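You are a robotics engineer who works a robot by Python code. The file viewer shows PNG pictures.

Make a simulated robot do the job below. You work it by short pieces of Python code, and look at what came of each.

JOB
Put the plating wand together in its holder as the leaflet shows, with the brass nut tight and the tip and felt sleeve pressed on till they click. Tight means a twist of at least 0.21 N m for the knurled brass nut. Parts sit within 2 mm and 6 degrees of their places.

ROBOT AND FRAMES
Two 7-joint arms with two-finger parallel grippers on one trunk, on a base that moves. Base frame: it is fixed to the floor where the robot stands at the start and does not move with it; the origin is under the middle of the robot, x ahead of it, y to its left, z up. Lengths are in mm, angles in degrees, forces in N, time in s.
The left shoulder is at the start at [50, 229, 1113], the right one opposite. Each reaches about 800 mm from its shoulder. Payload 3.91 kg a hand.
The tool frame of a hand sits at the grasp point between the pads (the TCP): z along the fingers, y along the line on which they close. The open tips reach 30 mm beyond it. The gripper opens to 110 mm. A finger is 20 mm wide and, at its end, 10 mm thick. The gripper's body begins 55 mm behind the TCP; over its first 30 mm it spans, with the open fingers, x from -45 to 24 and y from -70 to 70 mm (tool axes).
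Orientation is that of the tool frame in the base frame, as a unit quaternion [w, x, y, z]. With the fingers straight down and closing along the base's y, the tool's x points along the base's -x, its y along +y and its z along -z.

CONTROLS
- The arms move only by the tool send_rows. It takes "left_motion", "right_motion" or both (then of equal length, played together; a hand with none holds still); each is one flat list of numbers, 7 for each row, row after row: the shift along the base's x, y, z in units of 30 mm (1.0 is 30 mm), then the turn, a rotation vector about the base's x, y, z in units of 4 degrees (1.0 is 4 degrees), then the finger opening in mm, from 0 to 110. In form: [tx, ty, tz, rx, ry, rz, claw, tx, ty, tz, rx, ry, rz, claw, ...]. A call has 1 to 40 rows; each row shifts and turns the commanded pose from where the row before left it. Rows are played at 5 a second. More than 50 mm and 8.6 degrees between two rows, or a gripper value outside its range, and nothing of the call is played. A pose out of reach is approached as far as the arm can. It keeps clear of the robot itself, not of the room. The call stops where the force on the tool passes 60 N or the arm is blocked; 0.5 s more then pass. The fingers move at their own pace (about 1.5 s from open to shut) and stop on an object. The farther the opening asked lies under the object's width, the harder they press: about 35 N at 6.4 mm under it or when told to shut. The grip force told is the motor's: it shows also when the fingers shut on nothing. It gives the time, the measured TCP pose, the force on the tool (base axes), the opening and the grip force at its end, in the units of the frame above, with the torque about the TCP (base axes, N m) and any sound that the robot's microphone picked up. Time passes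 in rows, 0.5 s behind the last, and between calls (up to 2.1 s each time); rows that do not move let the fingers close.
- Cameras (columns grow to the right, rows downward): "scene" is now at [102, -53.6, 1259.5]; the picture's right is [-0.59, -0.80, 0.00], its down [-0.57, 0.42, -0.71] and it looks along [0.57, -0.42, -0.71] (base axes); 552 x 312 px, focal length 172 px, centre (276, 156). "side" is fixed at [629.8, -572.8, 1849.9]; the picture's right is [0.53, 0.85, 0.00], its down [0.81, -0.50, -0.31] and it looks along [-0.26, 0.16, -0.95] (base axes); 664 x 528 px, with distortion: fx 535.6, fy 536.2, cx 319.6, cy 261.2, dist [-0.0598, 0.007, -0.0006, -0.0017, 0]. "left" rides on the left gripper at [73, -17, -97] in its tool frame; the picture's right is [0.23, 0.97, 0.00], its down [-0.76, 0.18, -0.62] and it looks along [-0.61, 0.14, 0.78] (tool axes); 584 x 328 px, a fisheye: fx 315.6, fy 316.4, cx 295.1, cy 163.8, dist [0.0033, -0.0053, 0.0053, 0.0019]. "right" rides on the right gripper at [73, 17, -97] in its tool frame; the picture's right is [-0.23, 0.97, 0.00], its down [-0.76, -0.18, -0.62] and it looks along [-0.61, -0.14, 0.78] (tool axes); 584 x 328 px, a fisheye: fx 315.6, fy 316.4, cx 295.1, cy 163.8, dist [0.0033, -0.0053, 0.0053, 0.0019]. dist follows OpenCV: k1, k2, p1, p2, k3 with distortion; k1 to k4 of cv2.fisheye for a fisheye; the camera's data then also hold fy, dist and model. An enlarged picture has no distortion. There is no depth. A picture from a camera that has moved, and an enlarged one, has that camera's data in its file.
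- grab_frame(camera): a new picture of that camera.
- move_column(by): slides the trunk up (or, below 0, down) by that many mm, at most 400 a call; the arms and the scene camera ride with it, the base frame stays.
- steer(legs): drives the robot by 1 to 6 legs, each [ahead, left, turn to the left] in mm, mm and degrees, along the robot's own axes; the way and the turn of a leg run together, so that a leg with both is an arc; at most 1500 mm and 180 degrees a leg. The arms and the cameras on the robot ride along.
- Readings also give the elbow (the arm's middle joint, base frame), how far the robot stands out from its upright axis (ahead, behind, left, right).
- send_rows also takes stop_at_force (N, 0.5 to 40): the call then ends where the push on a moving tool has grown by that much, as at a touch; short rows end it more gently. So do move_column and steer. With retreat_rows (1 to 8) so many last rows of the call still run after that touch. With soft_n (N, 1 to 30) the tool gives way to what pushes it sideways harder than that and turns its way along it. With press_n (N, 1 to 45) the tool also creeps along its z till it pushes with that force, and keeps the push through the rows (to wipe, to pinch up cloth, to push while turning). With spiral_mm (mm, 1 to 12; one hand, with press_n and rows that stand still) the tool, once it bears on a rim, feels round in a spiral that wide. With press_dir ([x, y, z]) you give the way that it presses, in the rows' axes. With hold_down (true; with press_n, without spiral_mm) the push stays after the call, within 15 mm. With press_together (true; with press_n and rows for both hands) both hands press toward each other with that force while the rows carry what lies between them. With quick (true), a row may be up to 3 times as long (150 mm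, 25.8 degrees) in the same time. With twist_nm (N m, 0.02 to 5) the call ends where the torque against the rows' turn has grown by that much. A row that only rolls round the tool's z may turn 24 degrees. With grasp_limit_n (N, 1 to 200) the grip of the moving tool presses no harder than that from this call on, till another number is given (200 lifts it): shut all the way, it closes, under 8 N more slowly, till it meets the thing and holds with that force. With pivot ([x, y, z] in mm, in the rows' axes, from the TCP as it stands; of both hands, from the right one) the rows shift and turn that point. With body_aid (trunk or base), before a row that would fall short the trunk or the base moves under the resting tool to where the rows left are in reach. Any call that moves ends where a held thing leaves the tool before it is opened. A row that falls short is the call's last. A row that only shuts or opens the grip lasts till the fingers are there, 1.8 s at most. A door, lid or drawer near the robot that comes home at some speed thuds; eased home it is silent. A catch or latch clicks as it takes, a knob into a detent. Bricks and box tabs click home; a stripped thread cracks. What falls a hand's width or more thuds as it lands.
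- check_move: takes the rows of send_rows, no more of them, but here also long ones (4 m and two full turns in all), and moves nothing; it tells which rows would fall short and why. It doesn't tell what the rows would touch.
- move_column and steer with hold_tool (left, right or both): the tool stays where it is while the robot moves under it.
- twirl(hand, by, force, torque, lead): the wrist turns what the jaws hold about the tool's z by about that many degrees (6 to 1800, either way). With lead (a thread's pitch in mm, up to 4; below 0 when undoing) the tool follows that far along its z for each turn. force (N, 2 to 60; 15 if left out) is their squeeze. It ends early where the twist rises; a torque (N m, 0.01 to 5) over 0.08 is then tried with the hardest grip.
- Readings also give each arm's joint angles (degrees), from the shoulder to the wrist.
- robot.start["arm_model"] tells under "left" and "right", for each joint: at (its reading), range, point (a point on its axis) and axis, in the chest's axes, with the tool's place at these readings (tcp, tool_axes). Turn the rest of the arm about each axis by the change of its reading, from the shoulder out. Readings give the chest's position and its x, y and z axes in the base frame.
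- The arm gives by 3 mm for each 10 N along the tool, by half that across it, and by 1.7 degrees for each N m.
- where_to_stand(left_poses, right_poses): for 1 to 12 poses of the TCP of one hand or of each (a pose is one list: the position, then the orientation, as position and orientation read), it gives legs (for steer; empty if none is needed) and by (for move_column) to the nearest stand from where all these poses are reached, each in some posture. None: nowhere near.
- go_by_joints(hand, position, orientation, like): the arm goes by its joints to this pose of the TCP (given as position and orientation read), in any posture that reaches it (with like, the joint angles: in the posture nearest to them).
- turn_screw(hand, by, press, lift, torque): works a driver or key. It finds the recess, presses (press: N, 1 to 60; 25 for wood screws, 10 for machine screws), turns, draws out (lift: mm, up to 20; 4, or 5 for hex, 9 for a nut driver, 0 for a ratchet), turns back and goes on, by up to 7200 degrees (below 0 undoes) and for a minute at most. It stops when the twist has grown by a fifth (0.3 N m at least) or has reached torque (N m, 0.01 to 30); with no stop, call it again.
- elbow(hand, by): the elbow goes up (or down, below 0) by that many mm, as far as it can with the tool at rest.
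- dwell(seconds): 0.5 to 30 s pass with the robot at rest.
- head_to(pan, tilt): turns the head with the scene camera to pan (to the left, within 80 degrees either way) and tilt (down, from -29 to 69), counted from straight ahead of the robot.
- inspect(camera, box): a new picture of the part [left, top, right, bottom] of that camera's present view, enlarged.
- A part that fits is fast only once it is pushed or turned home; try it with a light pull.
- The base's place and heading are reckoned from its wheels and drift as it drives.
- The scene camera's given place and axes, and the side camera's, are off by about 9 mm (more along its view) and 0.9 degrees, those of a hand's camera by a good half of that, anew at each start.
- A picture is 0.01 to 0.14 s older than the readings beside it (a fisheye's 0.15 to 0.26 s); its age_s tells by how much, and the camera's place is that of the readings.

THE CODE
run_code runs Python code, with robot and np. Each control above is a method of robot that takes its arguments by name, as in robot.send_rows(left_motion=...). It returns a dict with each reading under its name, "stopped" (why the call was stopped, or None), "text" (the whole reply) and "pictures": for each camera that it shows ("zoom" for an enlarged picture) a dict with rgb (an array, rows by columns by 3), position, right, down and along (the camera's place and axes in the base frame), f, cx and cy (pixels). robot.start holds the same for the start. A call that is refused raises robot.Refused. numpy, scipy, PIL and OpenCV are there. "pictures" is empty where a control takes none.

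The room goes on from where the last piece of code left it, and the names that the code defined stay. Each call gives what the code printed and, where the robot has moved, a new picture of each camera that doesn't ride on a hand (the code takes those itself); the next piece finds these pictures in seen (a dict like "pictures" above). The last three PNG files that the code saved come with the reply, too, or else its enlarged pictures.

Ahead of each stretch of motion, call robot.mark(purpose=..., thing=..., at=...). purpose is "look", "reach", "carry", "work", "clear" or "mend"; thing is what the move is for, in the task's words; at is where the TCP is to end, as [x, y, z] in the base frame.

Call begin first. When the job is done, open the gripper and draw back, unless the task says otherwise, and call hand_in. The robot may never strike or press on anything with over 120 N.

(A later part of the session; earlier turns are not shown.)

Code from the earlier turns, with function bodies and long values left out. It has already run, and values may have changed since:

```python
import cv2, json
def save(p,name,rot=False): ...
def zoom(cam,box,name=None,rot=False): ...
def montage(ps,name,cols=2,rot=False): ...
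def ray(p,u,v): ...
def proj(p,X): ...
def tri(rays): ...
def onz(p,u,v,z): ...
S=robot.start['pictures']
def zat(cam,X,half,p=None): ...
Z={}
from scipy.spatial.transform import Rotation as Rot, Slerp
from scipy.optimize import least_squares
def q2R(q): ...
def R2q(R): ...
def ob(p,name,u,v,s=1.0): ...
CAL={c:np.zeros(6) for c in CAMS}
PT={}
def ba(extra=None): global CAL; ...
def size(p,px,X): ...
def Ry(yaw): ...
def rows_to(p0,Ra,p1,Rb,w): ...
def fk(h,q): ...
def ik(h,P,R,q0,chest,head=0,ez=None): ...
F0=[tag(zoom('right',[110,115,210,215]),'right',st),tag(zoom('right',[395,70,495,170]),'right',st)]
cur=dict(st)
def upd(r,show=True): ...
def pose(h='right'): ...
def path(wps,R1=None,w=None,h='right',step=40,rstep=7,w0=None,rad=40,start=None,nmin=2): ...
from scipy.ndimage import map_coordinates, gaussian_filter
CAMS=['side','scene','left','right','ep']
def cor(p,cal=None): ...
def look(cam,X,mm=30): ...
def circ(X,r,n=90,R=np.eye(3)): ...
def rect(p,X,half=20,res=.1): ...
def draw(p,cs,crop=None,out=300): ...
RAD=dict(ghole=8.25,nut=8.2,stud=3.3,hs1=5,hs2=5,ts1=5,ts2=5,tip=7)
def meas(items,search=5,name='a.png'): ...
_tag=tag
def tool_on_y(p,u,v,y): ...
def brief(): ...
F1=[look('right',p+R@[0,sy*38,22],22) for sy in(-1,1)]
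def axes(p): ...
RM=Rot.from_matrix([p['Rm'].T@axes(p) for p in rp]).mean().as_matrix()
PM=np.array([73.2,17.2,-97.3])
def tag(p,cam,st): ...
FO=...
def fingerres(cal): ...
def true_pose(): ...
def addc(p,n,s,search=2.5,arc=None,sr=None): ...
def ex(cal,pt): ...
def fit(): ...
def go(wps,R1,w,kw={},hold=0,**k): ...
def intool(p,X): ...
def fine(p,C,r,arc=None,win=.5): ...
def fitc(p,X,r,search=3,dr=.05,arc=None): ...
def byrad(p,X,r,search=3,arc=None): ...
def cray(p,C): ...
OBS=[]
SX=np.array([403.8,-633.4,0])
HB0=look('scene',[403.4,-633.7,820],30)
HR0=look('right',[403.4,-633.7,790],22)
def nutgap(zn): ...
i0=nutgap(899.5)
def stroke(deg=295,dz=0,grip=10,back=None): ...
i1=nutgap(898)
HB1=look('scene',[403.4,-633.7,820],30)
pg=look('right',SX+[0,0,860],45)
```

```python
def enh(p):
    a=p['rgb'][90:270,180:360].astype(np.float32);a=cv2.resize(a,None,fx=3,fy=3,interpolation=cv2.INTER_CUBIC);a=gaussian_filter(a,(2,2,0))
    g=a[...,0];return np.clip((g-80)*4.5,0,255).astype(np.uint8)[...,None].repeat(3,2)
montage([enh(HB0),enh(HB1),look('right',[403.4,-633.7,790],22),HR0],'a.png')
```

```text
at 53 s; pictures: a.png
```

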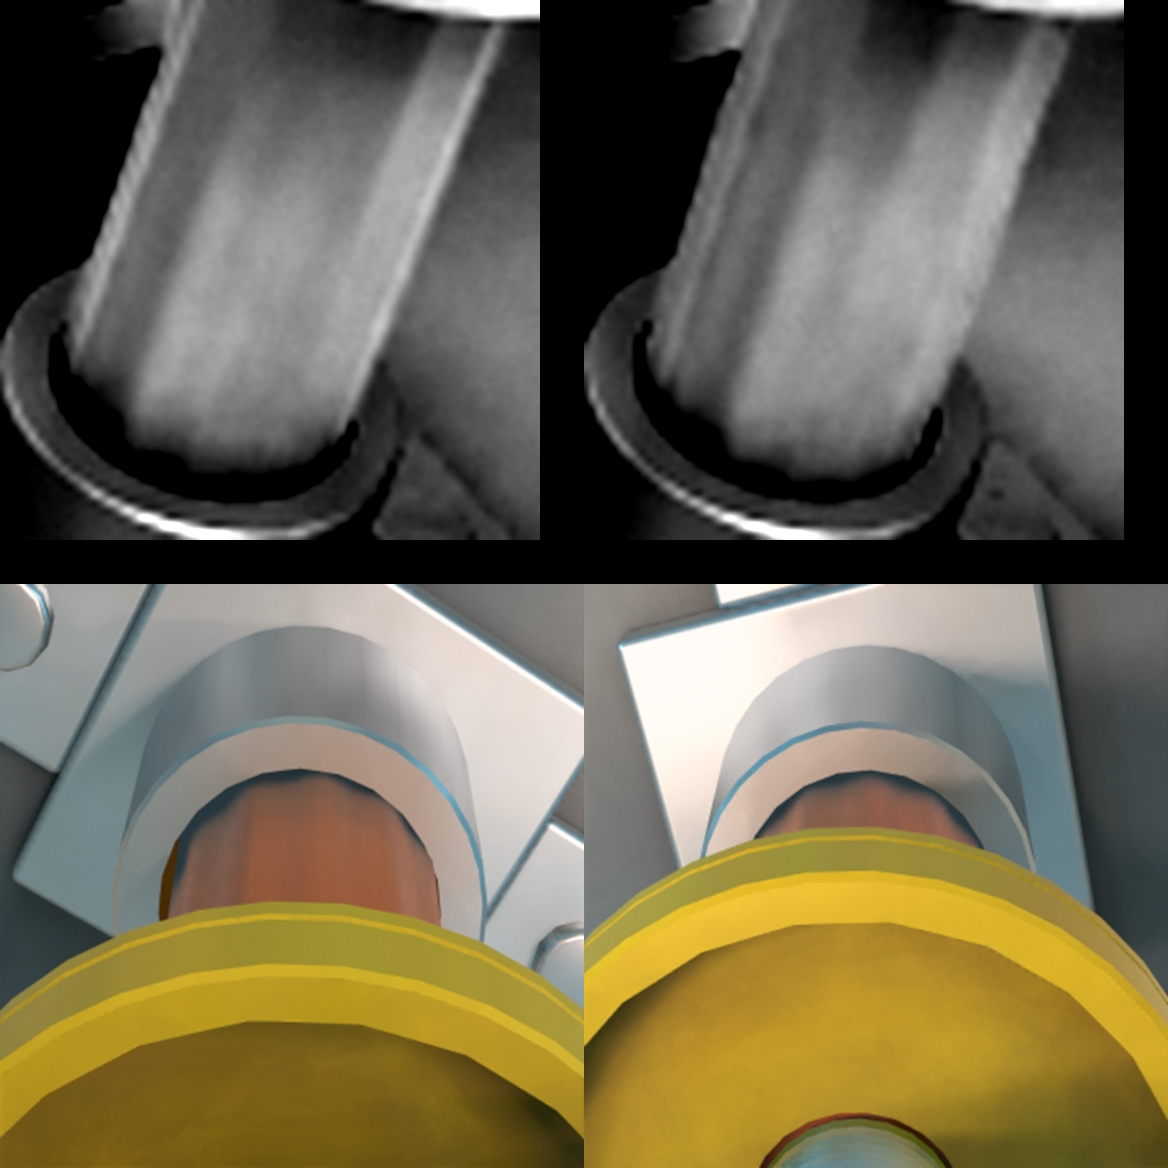

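```python
sd=cor(S['side'])
nn=np.array([.933,-.36,0]);tt=np.array([.36,.933,0])
for uv in[(143,130),(152,300)]: X=onz(sd,*uv,0);print('door',X,X@nn,X@tt)
for uv in[(420,245),(350,262)]: X=onz(sd,*uv,30);print('toe',X,X@nn,X@tt)
for uv in[(315,313),(323,365),(386,300)]: X=onz(sd,*uv,778);print('lid',X,X@nn,X@tt)
def Rh(az,tilt):
    a,t=np.radians([az,tilt]);z=np.array([np.cos(a)*np.cos(t),np.sin(a)*np.cos(t),-np.sin(t)]);x=np.array([0,0,1.])-z[2]*z;x/=np.linalg.norm(x);return np.stack([x,np.cross(z,x),z],1)
Hd=np.array([403.4,-633.5,825])
for az in(-60,-80):
    RL=Rh(az,10)
    lp=[list(Hd)+R2q(RL),list(Hd-70*RL[:,2])+R2q(RL)]
    rp=[[403,-633,908]+R2q(Ry(-111)),[403,-633,1010]+R2q(Ry(-111)),[320,-740,835]+R2q(Ry(-111)),[563,-42,797]+R2q(Ry(-111))]
    print(az,robot.where_to_stand(left_poses=lp,right_poses=rp)['text'],'| no sleeve:',robot.where_to_stand(left_poses=lp,right_poses=rp[:3])['text'])
res=[]
for n0 in(160,190,220):
  for t0 in range(-200,0,20):
    for hd in range(-30,20,5):
      for z in(1050,1100,1150,1193):
        c=nn*n0+tt*t0+[0,0,z];B=Rot.from_euler('z',hd,degrees=True).as_matrix();Ls=c+B@[50,229,0];Rs=c+B@[50,-229,0]
        def mg(Sh,W,sg):
            v=B.T@(W-Sh);d=np.linalg.norm(v)
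            if d>608: return -9,d,0
            j2=np.degrees(np.arcsin(sg*v[1]/d))+np.degrees(np.arccos(d/611))*.95
            return min((605-d)/30,(j2+23)/8),d,j2
        a=mg(Ls,Hd-190*Rh(-80,10)[:,2],1);b=mg(Rs,np.array([563,-42,987.]),-1)
        res.append((min(a[0],b[0]),n0,t0,hd,z,a[1],a[2],b[1],b[2]))
res.sort(reverse=True);print(np.array(res[:8]))
```

```text
door [-730.78 -586.03    0.  ] -470.84375604317836 -809.8461756295737
door [ -80.61 -856.55    0.  ] 233.1457245324519 -828.1823137288544
toe [251.13  67.88  30.  ] 209.86630734786016 153.73925348336942
toe [ 173.83 -183.01   30.  ] 228.06298596155347 -108.1668658585083
lid [ 414.89 -462.05  778.  ] 553.4273185440516 -281.7322972574146
lid [ 513.48 -502.87  778.  ] 660.107294056848 -284.32477057219177
lid [ 467.69 -322.99  778.  ] 552.6328654602864 -132.9835992247428
-60 legs: [[75.0, -225.0, 0.0], [0.0, 0.0, 90.0]]
by: -200.0 | no sleeve: legs: [[0.0, -225.0, 0.0]]
by: -200.0
-80 legs: None
by: None | no sleeve: legs: [[75.0, -225.0, 0.0]]
by: -100.0
[[  -0.6   220.   -200.      5.   1050.    503.02  -26.43  577.81  -27.81]
 [  -0.73  190.   -200.      5.   1050.    523.97  -28.86  587.58  -27.96]
 [  -0.78  220.   -200.      5.   1100.    524.15  -26.22  585.38  -29.26]
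 [  -0.81  220.   -140.     -5.   1050.    522.3   -29.51  554.36  -27.53]
 [  -0.83  220.   -120.    -10.   1050.    526.09  -29.11  551.53  -29.67]
 [  -0.85  220.   -140.     -5.   1100.    542.68  -29.78  562.24  -28.27]
 [  -0.85  220.   -160.      0.   1050.    518.8   -29.81  556.84  -25.17]
 [  -0.86  220.   -160.      0.   1100.    539.31  -29.87  564.68  -26.04]]
at 53 s; pictures: scene, side
```

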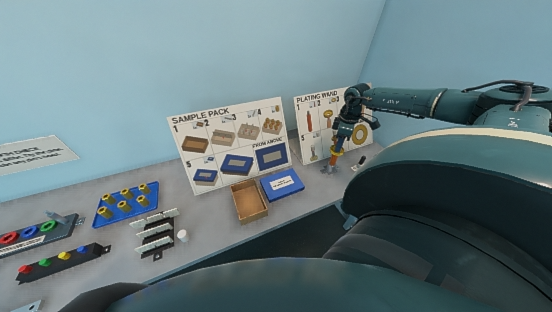

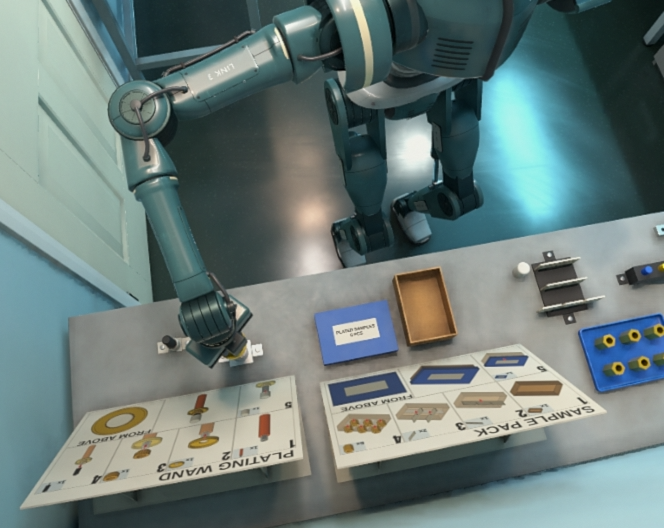

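```python
res=[]
for n0 in(130,160,190):
  for t0 in range(-420,-150,20):
    for hd in range(-55,0,5):
      for z in(1110,1150,1193):
        c=nn*n0+tt*t0+[0,0,z];B=Rot.from_euler('z',hd,degrees=True).as_matrix();Ls=c+B@[50,229,0];Rs=c+B@[50,-229,0]
        def mg(Sh,W,sg):
            v=B.T@(np.array(W)-Sh);d=np.linalg.norm(v)
            if d>608: return -9,d,0,0
            u=v/d;s=np.cross([0,0,1],u)*sg;s/=np.linalg.norm(s);dn=np.cross(s,u)*sg
            e=v/2+(s*.95+dn*.31)*np.sqrt(305.5**2-d*d/4)
            j2=np.degrees(np.arcsin(sg*e[1]/305.5));et=(B@e+Sh)@tt
            return min((605-d)/30,(j2+23)/8,(et+740)/30,(d-260)/30),d,j2,et
        a=[mg(Ls,Hd-190*Rh(-65,10)[:,2],1),mg(Ls,[403,-633,1190],1),mg(Ls,[563,-42,987.],1),mg(Rs,[320,-740,1025.],-1),mg(Rs,[320,-740,1180.],-1),mg(Rs,[403,-633,1100],-1)]
        res.append((min(x[0] for x in a),n0,t0,hd,z,*a[0][1:3],*a[1][1:3],*a[2][1:3],a[4][1],a[4][3],a[5][1]))
res.sort(reverse=True);res=np.array(res);print(res[:6]);print(res[res[:,4]==1193][:6]);print(res[(res[:,4]==1193)&(res[:,1]<170)][:4])
montage([zoom('side',[0,0,200,320]),robot.grab_frame(camera='right')['pictures']['right']],'a.png')
```

```text
[[   2.62  160.   -200.    -50.   1193.    470.93   16.7   511.54    5.13  358.49   36.44  495.43 -661.33  519.56]
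 [   2.61  190.   -200.    -55.   1193.    449.25   20.02  475.43   12.14  340.26   23.29  487.39 -661.78  509.39]
 [   2.53  160.   -180.    -50.   1193.    483.6    13.13  528.15    1.06  348.46   37.31  501.87 -645.15  520.75]
 [   2.52  160.   -200.    -50.   1150.    441.38   19.35  513.09    4.57  335.63   38.33  496.17 -662.32  513.61]
 [   2.4   160.   -200.    -55.   1150.    427.06   24.63  493.16   12.17  334.18   30.95  516.58 -645.12  533.13]
 [   2.33  160.   -220.    -55.   1150.    414.31   28.07  476.76   15.89  346.6    30.5   510.85 -660.78  532.48]]
[[   2.62  160.   -200.    -50.   1193.    470.93   16.7   511.54    5.13  358.49   36.44  495.43 -661.33  519.56]
 [   2.61  190.   -200.    -55.   1193.    449.25   20.02  475.43   12.14  340.26   23.29  487.39 -661.78  509.39]
 [   2.53  160.   -180.    -50.   1193.    483.6    13.13  528.15    1.06  348.46   37.31  501.87 -645.15  520.75]
 [   2.33  190.   -180.    -50.   1193.    474.83   11.62  512.33    1.02  329.8    31.58  473.78 -660.33  491.36]
 [   2.29  190.   -180.    -55.   1193.    461.9    16.62  492.69    8.42  328.82   23.88  494.21 -645.38  510.86]
 [   2.23  160.   -220.    -55.   1193.    445.66   25.29  475.09   16.44  368.78   29.05  510.13 -660.1   538.22]]
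[[   2.62  160.   -200.    -50.   1193.    470.93   16.7   511.54    5.13  358.49   36.44  495.43 -661.33  519.56]
 [   2.53  160.   -180.    -50.   1193.    483.6    13.13  528.15    1.06  348.46   37.31  501.87 -645.15  520.75]
 [   2.23  160.   -220.    -55.   1193.    445.66   25.29  475.09   16.44  368.78   29.05  510.13 -660.1   538.22]
 [   2.18  130.   -220.    -45.   1193.    483.72   15.78  533.25    0.87  392.61   47.19  498.25 -674.64  529.17]]
at 53 s; pictures: a.png
```

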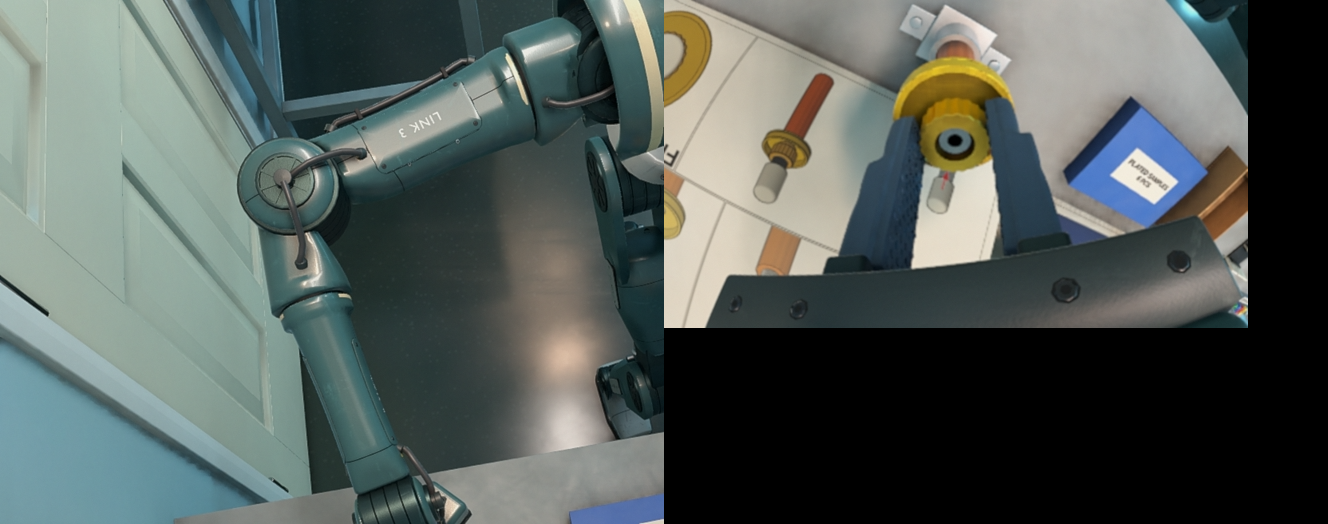

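```python
print('frame leg',onz(sd,265,80,0))
robot.mark(purpose='clear',thing='knurled brass nut: wind back for the next stroke',at=[403,-633,940])
rows=[0,0,0,0,0,0,46]+[0,0,.5,0,0,2,46]*2+[0,0,0,0,0,5.5,46]*11+[0,0,0,0,0,3,46]
upd(robot.send_rows(right_motion=rows),False);brief()
assert cur['stopped'] is None
robot.mark(purpose='reach',thing='wand handle, to hold it while the nut is tightened',at=[403,-633,825])
upd(robot.steer(legs=[[55,-223,-40]],hold_tool='right'))
```

```text
frame leg [-680.02  -54.84    0.  ]
t 56.9 stop None p [ 403.  -634.2  939.4] z-axis [0.06 0.1 ] yaw -66.7 F [-0.8, -0.2, 0.3] T [-0.01, 0.04, -0.02] w 45.7 g 0.0 q [29.1, 91.8, -42.0, 90.3, -88.3, 77.1, -122.3] chest [130.6, -23.2, 1193.1]
  >> right joints allow a turn about the tool's z of: [290.0, -50.0]
clock: 63.0
left_position: [571.2, -310.0, 1090.0]
left_orientation: [-0.001, -0.015, 1.0, 0.0]
left_force: [0.0, -0.3, 0.6]
left_wrist_torque: [0.05, -0.01, 0.01]
left_gripper_width: 110.0
left_grasp_force: 0.0
left_joint angles: [97.3, 73.5, -81.4, 116.5, -80.9, 102.9, -85.8]
left_elbow: [565.0, -17.9, 1207.7]
right_position: [400.8, -637.7, 939.0]
right_orientation: [0.0, 0.552, 0.834, 0.002]
right_force: [0.0, 0.3, -0.2]
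right_wrist_torque: [0.0, -0.03, 0.01]
right_gripper_width: 45.7
right_grasp_force: 0.1
right_joint angles: [65.4, 8.0, -63.8, 74.3, -120.1, 102.7, -104.2]
right_elbow: [106.7, -667.8, 1073.1]
trunk travel left (down, up): [-413.0, 90.0]
robot x, y, heading: [74.1, -246.6, -48.3]
stands out: [557.0, 295.0, 584.0, 325.0]
chest position: [72.5, -246.2, 1192.7]
chest axes: [[0.6651, -0.7468, 0.0004], [0.7468, 0.6651, 0.0002], [-0.0004, 0.0001, 1.0]]
head pan, tilt: [-36.4, 44.9]
at 63 s; pictures: scene, side
```

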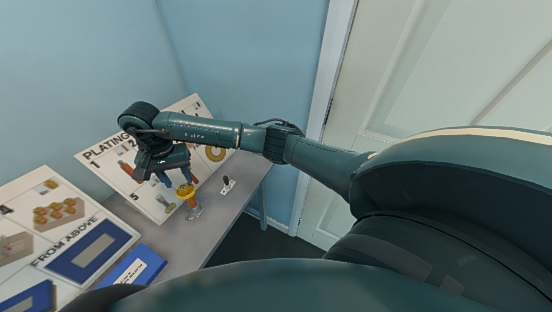

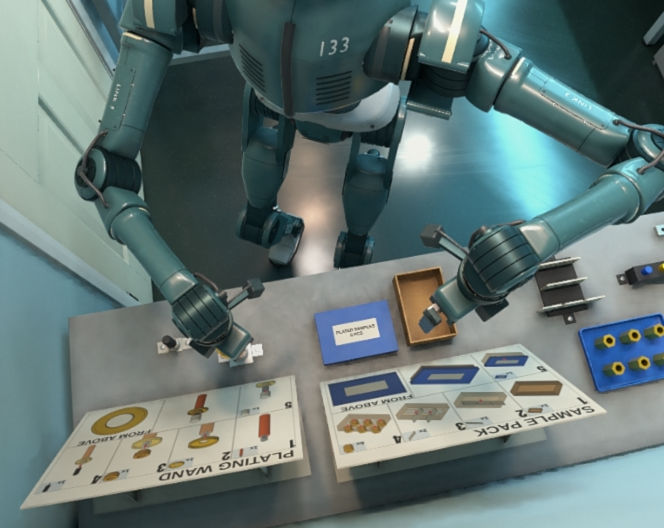

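```python
for o in OBS: o[0]['ep1']=True
for p in F0+F1: p['ep1']=False
CAMS.append('ep1');CAL['ep1']=np.zeros(6)
def cor(p,cal=None):
    cal=cal or CAL;c=cal[p['cam']];Rm=p['Rm']
    D=Rot.from_rotvec(Rm@np.radians(c[3:])).as_matrix()
    q=dict(p);q['position']=p['position']+Rm@c[:3]
    for key,nm in(('ep0','ep'),('ep1','ep1')):
      if p.get(key):
        e=cal[nm];E=Rot.from_rotvec(np.radians(e[3:]*[.1,.1,1.5])).as_matrix();D=E@D;q['position']=E@q['position']+e[:3]*[1,1,.05]
    for k in('right','down','along'): q[k]=D@p[k]
    return q
upd(robot.dwell(seconds=.5),False)
lp=tag(robot.grab_frame(camera='left')['pictures']['left'],'left',cur)
RML=Rot.from_matrix([p['Rm'].T@axes(p) for p in(lp,Z['left','guard'])]).mean().as_matrix()
Mi=np.diag([1.,-1,1]);RML2=Mi@RM@np.diag([-1.,1,1]);print(np.degrees(Rot.from_matrix(RML@RML2.T).as_rotvec()))
def tag(p,cam,st):
    p=_tag(p,cam,st)
    if cam=='scene': p['Rm']=axes(p)
    if cam=='right': p['Rm']=axes(p)@RM.T;p['tcp']=p['position']-p['Rm']@PM
    if cam=='left': p['Rm']=axes(p)@RML2.T;p['tcp']=p['position']-p['Rm']@(Mi@PM)
    return p
for o in OBS:
    if o[0]['cam']=='left': tag(o[0],'left',cur)
def true_pose(h='right'):
    p=tag(robot.grab_frame(camera=h)['pictures'][h],h,cur);return p['tcp'],p['Rm']
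tp,tR=true_pose('left');FL0=[look('left',tp+tR@[0,sy*55,22],22) for sy in(-1,1)]
RAD.update(hs1=4.5,hs2=4.5,ts1=4.5,ts2=4.5)
m=meas([('right','hs2'),('right','tip'),('right','ts2'),('scene','tip'),('scene','hs1'),('scene','hs2'),('scene','ts2'),('left','tip'),('left','hs2'),('left','ts2')],9)
montage([lp,robot.grab_frame(camera='right')['pictures']['right']]+FL0,'b.png')
```

```text
[ 0.14 -0.03  0.02]
0 right hs2 [-2.7 -3.8  0. ] 4.62
1 right tip [-4.76 -3.57  0.  ] 6.97
2 right ts2 [-4.86 -4.3   0.  ] 4.27
3 scene tip [-6.04 -1.56  0.  ] 6.97
4 scene hs1 [-4.4  -1.87  0.  ] 4.4
5 scene hs2 [-3.86 -1.74  0.  ] 4.3
6 scene ts2 [-4.97 -1.39  0.  ] 4.75
left tip -187 is not a number from 0 to 328
left hs2 -118 is not a number from 0 to 328
left ts2 -171 is not a number from 0 to 328
at 64 s; pictures: scene, side, a.png, b.png
```

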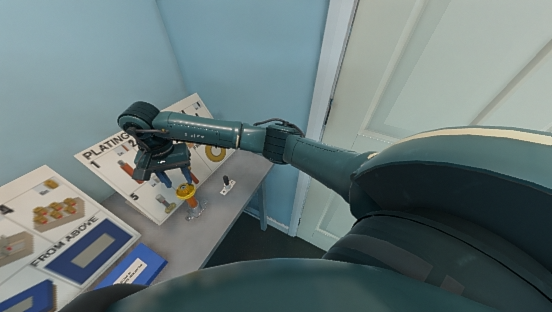

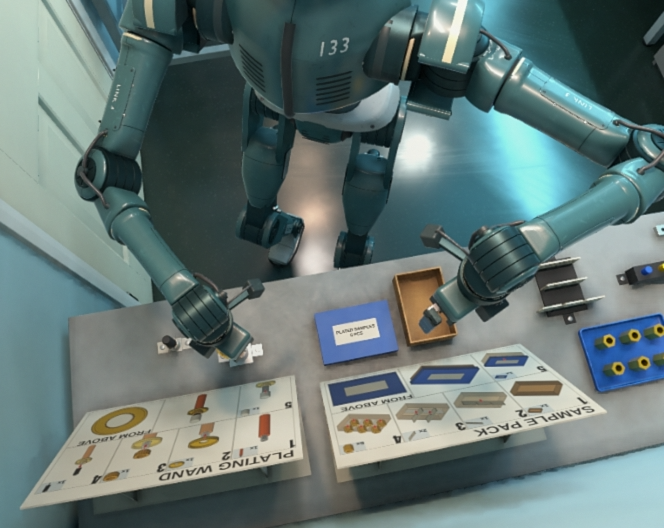

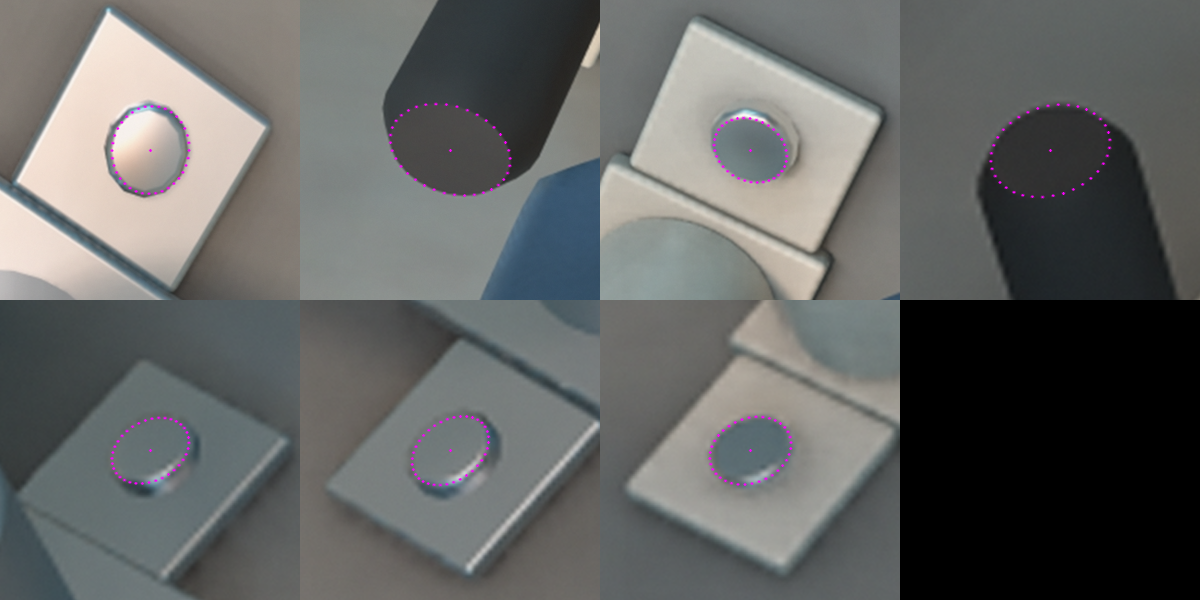

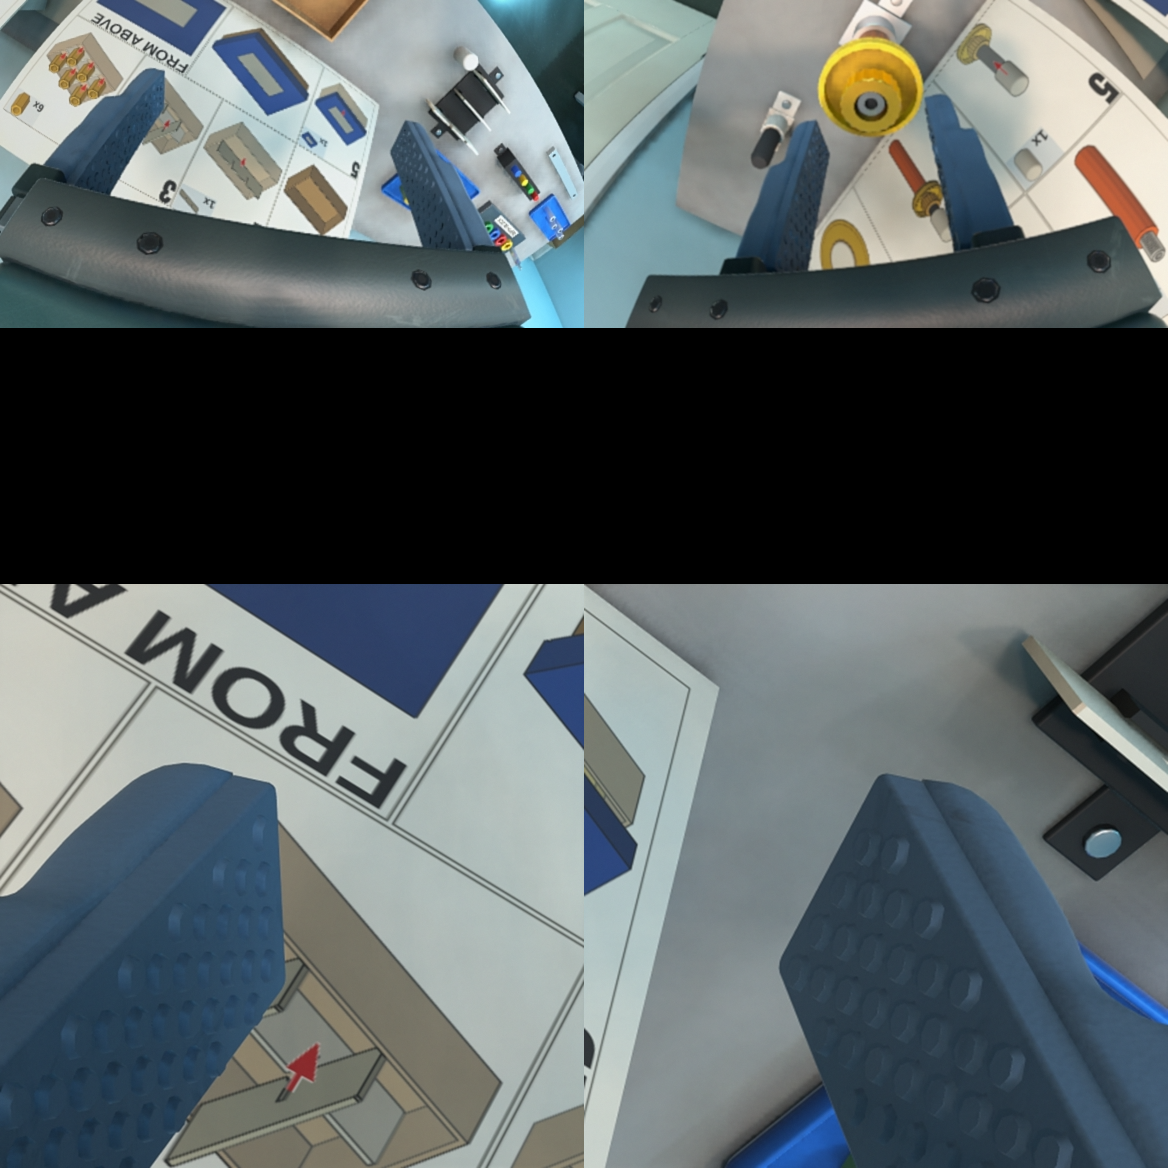

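```python
OBS+=m
FO+=[(FL0[0],274,199,1,-55),(FL0[0],285,392,-1,-55),(FL0[1],299,190,1,55),(FL0[1],194,383,-1,55)]
OBS=[o[:4]+(max(o[4],1.),) for o in OBS]
fit();print(CAL)
HC=(PT['hs1']+PT['hs2'])/2;print('holder',HC)
SX=PT['stud']*[1,1,0]
i1=nutgap(898);print(true_pose()[0])
psl=look('left',PT['sleeve'],30)
montage([i1,draw(psl,[(PT['sleeve'],11)])],'a.png')
ch=np.array(cur['chest position']);hd=-48.3;B=Rot.from_euler('z',hd,degrees=True).as_matrix()
Hd=SX+[0,0,824]
q0=np.array(cur['left_joint angles'])
for az in(-55,-70):
  RL=Rh(az,10);PG=Hd-95*RL[:,2]+[0,0,5]
  for qs in([50,15,-60,85,-130,60,60],[50,15,-60,85,50,-60,-100]):
    q1,e,el=ik('left',PG,RL,np.array(qs,float),ch,hd,ez=-215);print(az,q1,round(e,2),el,ik('left',Hd,RL,q1,ch,hd,ez=-215)[0])
```

```text
rms 0.3830275354966288
[-2.71  1.11  2.87 -0.12  0.29 -0.05] {'ghole': np.float64(8.42), 'grim': np.float64(28.02), 'nut': np.float64(8.31), 'stud': np.float64(3.28), 'tip': np.float64(6.94)}
{'ghole': array([ 536.6, -145.7,  758.8]), 'grim': array([ 536.6, -145.7,  766.5]), 'nut': array([ 641.7, -125.3,  775.5]), 'sleeve': array([566.4, -46.4, 791.9]), 'stud': array([ 400. , -636.8,  895.5]), 'tip': array([ 315.1, -742.8,  826.7])}
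[ 9.64  1.04 23.74]
right True nut [-1.38 -1.29]
right None nut [1.02 0.46]
right None stud [0.28 0.6 ]
scene None nut [0.36 0.59]
scene None tip [0.89 0.14]
right None stud [ 0.27 -0.71]
right None tip [ 0.   -0.85]
right None stud [-0.5   0.99]
right None nut [0.86 0.07]
right None nut [-0.16  0.74]
right None ts2 [ 0.42 -0.9 ]
{'side': array([-3.01, -0.06,  2.3 , -0.3 ,  0.08,  0.42]), 'scene': array([ 7.15, -3.63, -2.81, -0.08,  0.49, -0.99]), 'left': array([-4.49,  6.79, -2.57,  0.48, -0.32, -0.22]), 'right': array([-2.71,  1.11,  2.87, -0.12,  0.29, -0.05]), 'ep': array([-0.32, -1.69,  2.11, -0.64,  0.25, -0.03]), 'ep1': array([ 2.9 , -0.27,  1.75, -0.66,  0.2 , -0.39])}
holder [ 400.28 -636.77  760.69]
stud [ 399.12 -636.98  895.  ] [ 0.86 -1.81 44.99] nut top - stud top [-0.01 -0.    3.38] nut in tool [ 0.68 -1.86 41.95]
[ 400.84 -637.12  940.  ]
-55 [  83.76  -16.05 -147.    101.93 -164.    102.92  150.19] 34.88 [ 399.12 -412.83 1143.87] [  82.5   -14.62 -147.     83.12 -164.     84.75  144.82]
-55 [  45.92   16.54 -108.34  100.79  -39.5   -89.54  -73.45] 0.0 [ 471.13 -243.73  977.64] [ 46.21  12.37 -99.74  81.92 -38.41 -72.54 -70.82]
-70 [ -24.11  -23.     -9.03  106.43 -128.73   20.4   -78.73] 0.01 [ 119.38 -140.59  925.22] [  -5.27  -23.     -7.42   85.77 -130.6    13.57  -74.84]
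-70 [ 39.54  30.83 -98.62 106.42 -50.18 -64.02 -76.73] 0.0 [ 498.57 -166.57  977.64] [ 44.15  20.18 -95.25  85.75 -47.12 -53.47 -71.12]
at 64 s; pictures: a.png
```

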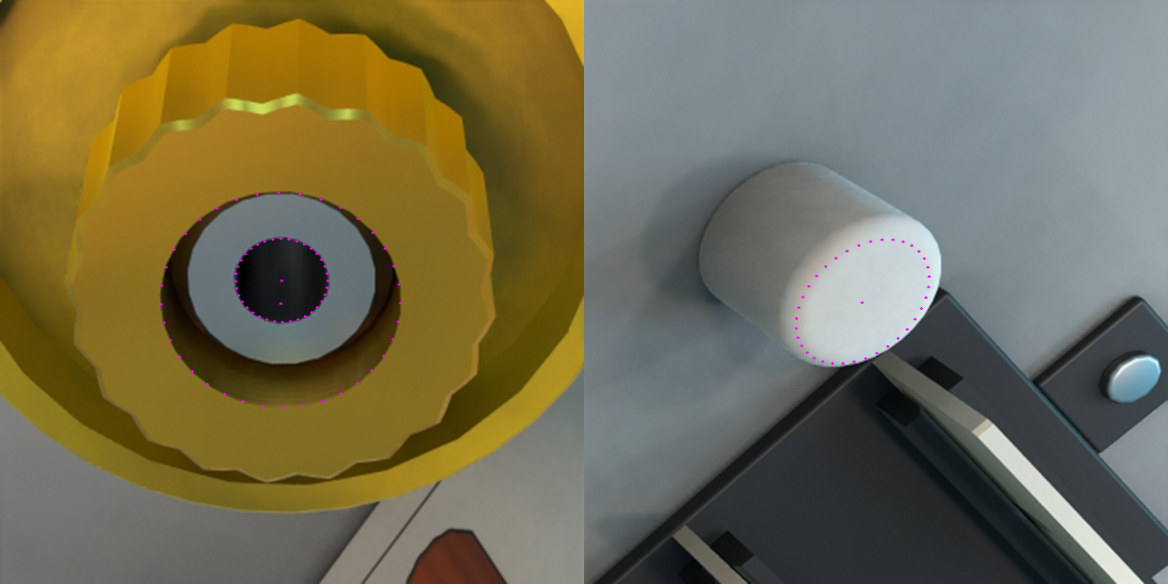

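```python
RL=Rh(-70,10);PG=Hd-95*RL[:,2]+[0,0,5]
q1,e,el=ik('left',PG,RL,np.array([40,30,-98,106,-50,-64,-77.]),ch,hd,ez=-200);print(q1)
for t in np.linspace(0,1,11):
    p,r,pts=fk('left',q0+(q1-q0)*t);P=B@p+ch;R=B@r
    G_=P+np.array([[0,65,25],[0,-65,25],[-45,70,-55],[-45,-70,-55],[95,-17,-97]])@R.T
    print(P,R[:,2],'wrist',B@pts[5]+ch,'minz',G_[:,2].min().round(),'leaf gap',np.min(668+(np.minimum(G_[:,2],1025)-756)*.55-G_@nn).round())
```

```text
[  45.22   29.78 -105.41  106.42  -47.98  -67.93  -73.02]
[ 572.   -308.62 1089.57] [-0. -0. -1.] wrist [ 572.37 -308.41 1279.57] minz 1064.0 leaf gap 102.0
[ 537.95 -371.86 1053.23] [-0.16 -0.18 -0.97] wrist [ 568.   -337.62 1237.68] minz 1017.0 leaf gap 108.0
[ 498.32 -427.69 1025.07] [-0.32 -0.34 -0.88] wrist [ 558.23 -362.2  1193.07] minz 981.0 leaf gap 118.0
[ 459.31 -475.79 1004.58] [-0.44 -0.5  -0.75] wrist [ 542.96 -381.73 1146.89] minz 957.0 leaf gap 130.0
[ 425.89 -516.2   989.27] [-0.51 -0.63 -0.58] wrist [ 522.27 -395.92 1100.37] minz 942.0 leaf gap 142.0
[ 401.03 -548.65  975.46] [-0.5  -0.76 -0.42] wrist [ 496.35 -404.67 1054.73] minz 930.0 leaf gap 137.0
[ 385.4  -572.32  959.39] [-0.42 -0.86 -0.27] wrist [ 465.53 -408.01 1011.16] minz 907.0 leaf gap 130.0
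[ 377.52 -585.73  938.25] [-0.28 -0.95 -0.17] wrist [ 430.27 -406.12  970.79] minz 885.0 leaf gap 123.0
[ 374.41 -587.14  911.08] [-0.09 -0.99 -0.12] wrist [ 391.15 -399.36  934.64] minz 862.0 leaf gap 121.0
[ 372.42 -575.08  879.09] [ 0.12 -0.98 -0.13] wrist [ 348.82 -388.16  903.63] minz 837.0 leaf gap 113.0
[ 368.02 -548.93  845.5 ] [ 0.34 -0.93 -0.17] wrist [ 304.02 -373.1   878.49] minz 811.0 leaf gap 109.0
at 64 s; pictures: none, as the robot has not moved
```

```python
PG=np.array([385,-455,885.]);RG=Rh(-85,18)
q1,e,el=ik('left',PG,RG,np.array([45,45,-98,115,-55,-55,-77.]),ch,hd,ez=-170);print(q1,e,el)
for t in np.linspace(0,1,11):
    p,r,pts=fk('left',q0+(q1-q0)*t);P=B@p+ch;R=B@r
    G_=P+np.array([[0,65,25],[0,-65,25],[0,0,25],[-45,70,-55],[-45,-70,-55],[95,-17,-97]])@R.T
    O=np.array([[380,-565,1037],[400,-637,1000],[400,-637,880]])
    print(P,'wrist',B@pts[5]+ch,'minz',G_[:,2].min().round(),'leaf',np.min(668+(np.minimum(G_[:,2],1025)-756)*.55-G_@nn).round(),np.linalg.norm(G_[:,None]-O,axis=2).min(0).round())
```

```text
[ 23.32  56.72 -77.86 128.34 -42.   -36.36 -93.84] 0.0001943668477915675 [ 514.33  -24.03 1023.11]
[ 572.   -308.62 1089.57] wrist [ 572.37 -308.41 1279.57] minz 1064.0 leaf 102.0 [274. 322. 366.]
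[ 534.72 -349.9  1052.49] wrist [ 566.18 -323.24 1237.96] minz 1019.0 leaf 119.0 [210. 257. 299.]
[ 492.98 -385.08 1024.46] wrist [ 556.29 -333.52 1196.02] minz 983.0 leaf 140.0 [154. 203. 246.]
[ 452.09 -414.68 1005.68] wrist [ 542.76 -339.25 1154.64] minz 960.0 leaf 160.0 [108. 161. 208.]
[ 416.85 -439.42  994.36] wrist [ 525.75 -340.59 1114.68] minz 948.0 leaf 177.0 [ 75. 131. 184.]
[ 390.75 -459.69  987.13] wrist [ 505.5  -337.77 1076.94] minz 944.0 leaf 184.0 [ 55. 112. 169.]
[ 375.37 -475.16  979.68] wrist [ 482.35 -331.1  1042.16] minz 930.0 leaf 181.0 [ 52. 101. 156.]
[ 370.19 -484.58  967.81] wrist [ 456.68 -321.   1010.98] minz 915.0 leaf 175.0 [ 66. 100. 143.]
[ 372.75 -485.93  948.45] wrist [ 428.94 -307.93  983.92] minz 900.0 leaf 167.0 [ 97. 117. 134.]
[ 379.18 -476.81  920.43] wrist [ 399.63 -292.41  961.4 ] minz 882.0 leaf 163.0 [138. 155. 140.]
[ 385. -455.  885.] wrist [ 369.25 -274.99  943.71] minz 859.0 leaf 143.0 [178. 201. 159.]
at 64 s; pictures: none, as the robot has not moved
```

```python
def prev(PG,RG,ez):
    q1,e,el=ik('left',PG,RG,np.array([25,55,-78,125,-45,-40,-90.]),ch,hd,ez=ez);out=[]
    for t in np.linspace(0,1,21):
        p,r,pts=fk('left',q0+(q1-q0)*t);P=B@p+ch;R=B@r
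        G_=P+np.array([[0,65,25],[0,-65,25],[0,0,25],[-45,70,-55],[-45,-70,-55],[95,-17,-97]])@R.T
        out.append([G_[:,2].min(),np.min(668+(np.minimum(G_[:,2],1025)-756)*.55-G_@nn),*np.linalg.norm(G_[:,None]-O,axis=2).min(0)])
    print(PG,q1,round(e,1),el,np.min(out,0));return q1
for PG,az,tl in[([410,-410,885],-85,25),([420,-420,880],-90,30),([400,-430,880],-80,30),([430,-420,880],-85,25)]: prev(np.array(PG,float),Rh(az,tl),-170)
rows=path([[470,-350,940],Hd-150*RL[:,2]+[0,0,10],Hd-85*RL[:,2]],RL,60,'left',rad=80);print(len(rows)/7,robot.check_move(left_motion=rows)['text'])
```

```text
[ 410. -410.  885.] [  -7.6    59.53  -41.89  133.5   -13.9   -26.41 -126.37] 0.0 [ 466.62   47.57 1023.51] [867.46 102.48  53.78 126.16 175.21]
[ 420. -420.  880.] [  -2.21   59.5   -40.78  131.21   12.3   -26.87 -148.85] 0.0 [ 477.42   35.53 1023.64] [867.5  102.48  64.66 135.23 167.12]
[ 400. -430.  880.] [  14.89   58.43  -65.45  134.31  -16.4   -43.41 -115.57] 0.0 [ 503.02   -2.04 1023.01] [867.5  102.48  38.54 106.99 152.78]
[ 430. -420.  880.] [  -3.82   59.59  -42.35  129.92   -9.49  -24.02 -128.1 ] 0.0 [ 474.06   39.37 1023.53] [862.46 102.48  55.9  124.13 167.66]
26.0 left hand would fall short: row 21, 22, 23, 24, 25, 26 (row 21: the arm would meet the robot's body; short by 15.0 mm and 4.0 degrees; another posture of the arm reaches the last pose; with body_aid the robot looks for a place from which the rows are in reach)
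at 64 s; pictures: scene, side
```

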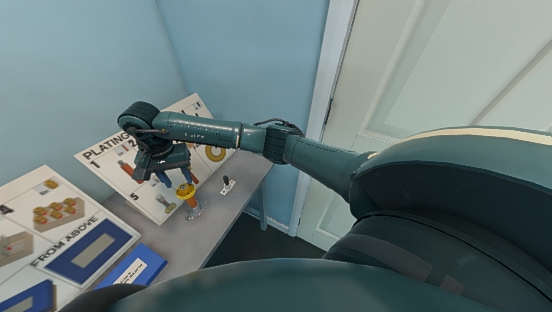

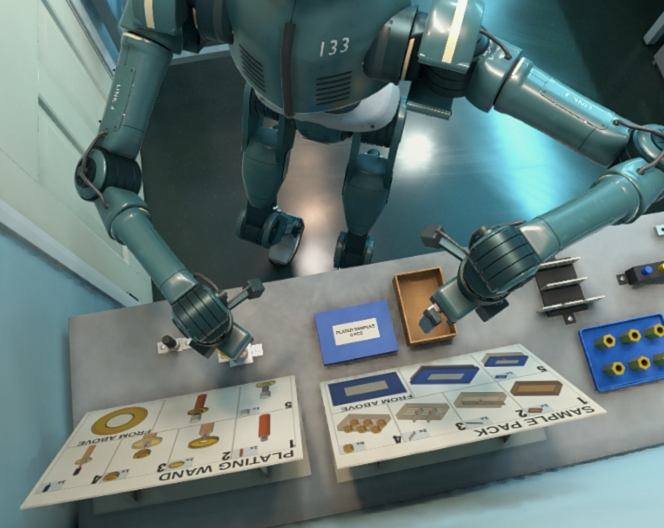

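```python
PG=Hd-80*RL[:,2]
q1,e,el=ik('left',PG,RL,np.array([45,30,-105,106,-48,-68,-73.]),ch,hd,ez=-170);print(q1,el)
def bez(qc,t): return (1-t)**2*q0+2*t*(1-t)*qc+t*t*q1
def lfk(q):
    p,r,pts=fk('left',q);return B@p+ch,B@r
def cost(qc):
    r=[];Ps=[]
    for t in np.linspace(0,1,13):
        P,R=lfk(bez(qc,t));Ps.append(P)
        G_=P+np.array([[0,45,25],[0,-45,25],[-45,70,-55],[-45,-70,-55],[95,-17,-97]])@R.T
        r+=[max(0,130-np.linalg.norm(G_-O[0],axis=1).min()),max(0,(850 if t<.7 else 780)-G_[:,2].min())]
    return np.r_[r,(qc-(q0+q1)/2)*.5,np.diff(Ps,axis=0).ravel()*1.5]
qc=least_squares(cost,(q0+q1)/2).x;print(qc)
t=np.linspace(0,1,28);u=.35*t+.65*(3*t*t-2*t**3);PR=[lfk(bez(qc,x)) for x in u]
for P,R in PR[::3]: print(P,R[:,2])
LR=[float(x) for a,b in zip(PR[:-1],PR[1:]) for x in rows_to(a[0],a[1],b[0],b[1],55)]
print(np.abs(np.reshape(LR,(-1,7))).max(0))
print(robot.check_move(left_motion=LR+(list(20*RL[:,2]/30)+[0,0,0,55])*4)['text'])
```

```text
[  55.88   24.47 -117.71  102.7   -42.4   -73.34  -63.95] [ 516.94 -231.68 1022.57]
[ 66.16  91.98 -96.35 127.46 -73.76  23.66 -60.43]
[ 572.   -308.62 1089.57] [-0. -0. -1.]
[ 561.24 -321.59 1059.22] [-0.08 -0.09 -0.99]
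[ 539.78 -346.07 1019.1 ] [-0.2  -0.25 -0.95]
[ 510.33 -382.72  982.6 ] [-0.31 -0.45 -0.83]
[ 481.75 -428.47  955.44] [-0.37 -0.67 -0.65]
[ 461.35 -475.67  931.78] [-0.3  -0.84 -0.44]
[ 445.58 -515.43  902.9 ] [-0.13 -0.95 -0.29]
[ 424.54 -542.45  871.21] [ 0.07 -0.97 -0.22]
[ 396.8  -557.    847.96] [ 0.24 -0.95 -0.19]
[ 373.07 -562.81  837.89] [ 0.34 -0.93 -0.17]
[ 0.34  0.53  0.45  0.91  1.11  1.24 55.  ]
every row is in reach
at 64 s; pictures: scene, side
```

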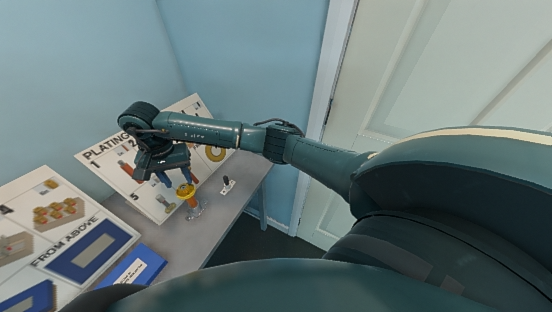

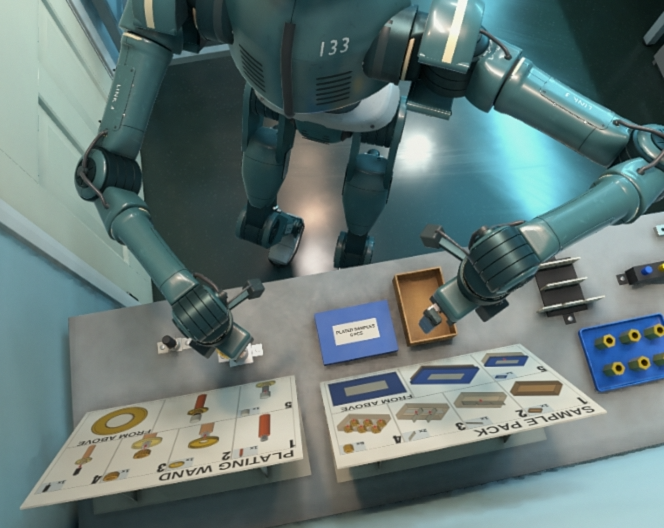

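```python
def brief(h='right'):
    p,R=pose(h);print(h,'t',cur['clock'],'p',p,'z-axis',np.degrees(R[:2,2]),'yaw',round(np.degrees(np.arctan2(-R[1,0],-R[0,0])),1),'F',cur[h+'_force'],'T',cur[h+'_wrist_torque'],'w',cur[h+'_gripper_width'],'g',cur[h+'_grasp_force'],'q',cur[h+'_joint angles'],'elbow',cur[h+'_elbow'])
    for l in cur['text'].split('\n'):
        if not l.startswith(('left_','right_','clock','trunk','robot x','stands','chest','head')): print('  >>',l)
robot.mark(purpose='reach',thing='wand handle, to hold it while the nut is tightened',at=[400,-637,824])
upd(robot.send_rows(left_motion=LR+[0,0,0,0,0,0,55]),False);brief('left')
tp,tR=true_pose('left');print(tp,tR);FL1=[look('left',tp+tR@[0,sy*27.5,22],22) for sy in(-1,1)]
pl=look('left',SX+[0,0,835],70)
montage([draw(pl,[(PT['stud']+[0,0,3.4],14.5),(SX+[0,0,881],28),(SX+[0,0,824],12.5),(PT['hs2'],4.5)]),robot.grab_frame(camera='left')['pictures']['left']]+FL1,'a.png')
```

```text
left t 69.4 p [ 372.9 -562.6  838.8] z-axis [ 19.35 -52.97] yaw 108.8 F [-0.1, -0.8, 0.4] T [0.01, -0.05, -0.02] w 55.3 g 0.0 q [48.1, 27.5, -107.9, 102.8, -46.3, -67.9, -70.3] elbow [507.8, -200.6, 996.8]
  >> left joints allow a turn about the tool's z of: [130.0, -290.0]
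[ 372.81 -562.91  837.8 ] [[ 0.06 -0.94  0.34]
 [-0.16 -0.34 -0.92]
 [ 0.98 -0.   -0.17]]
at 69 s; pictures: scene, side, a.png
```

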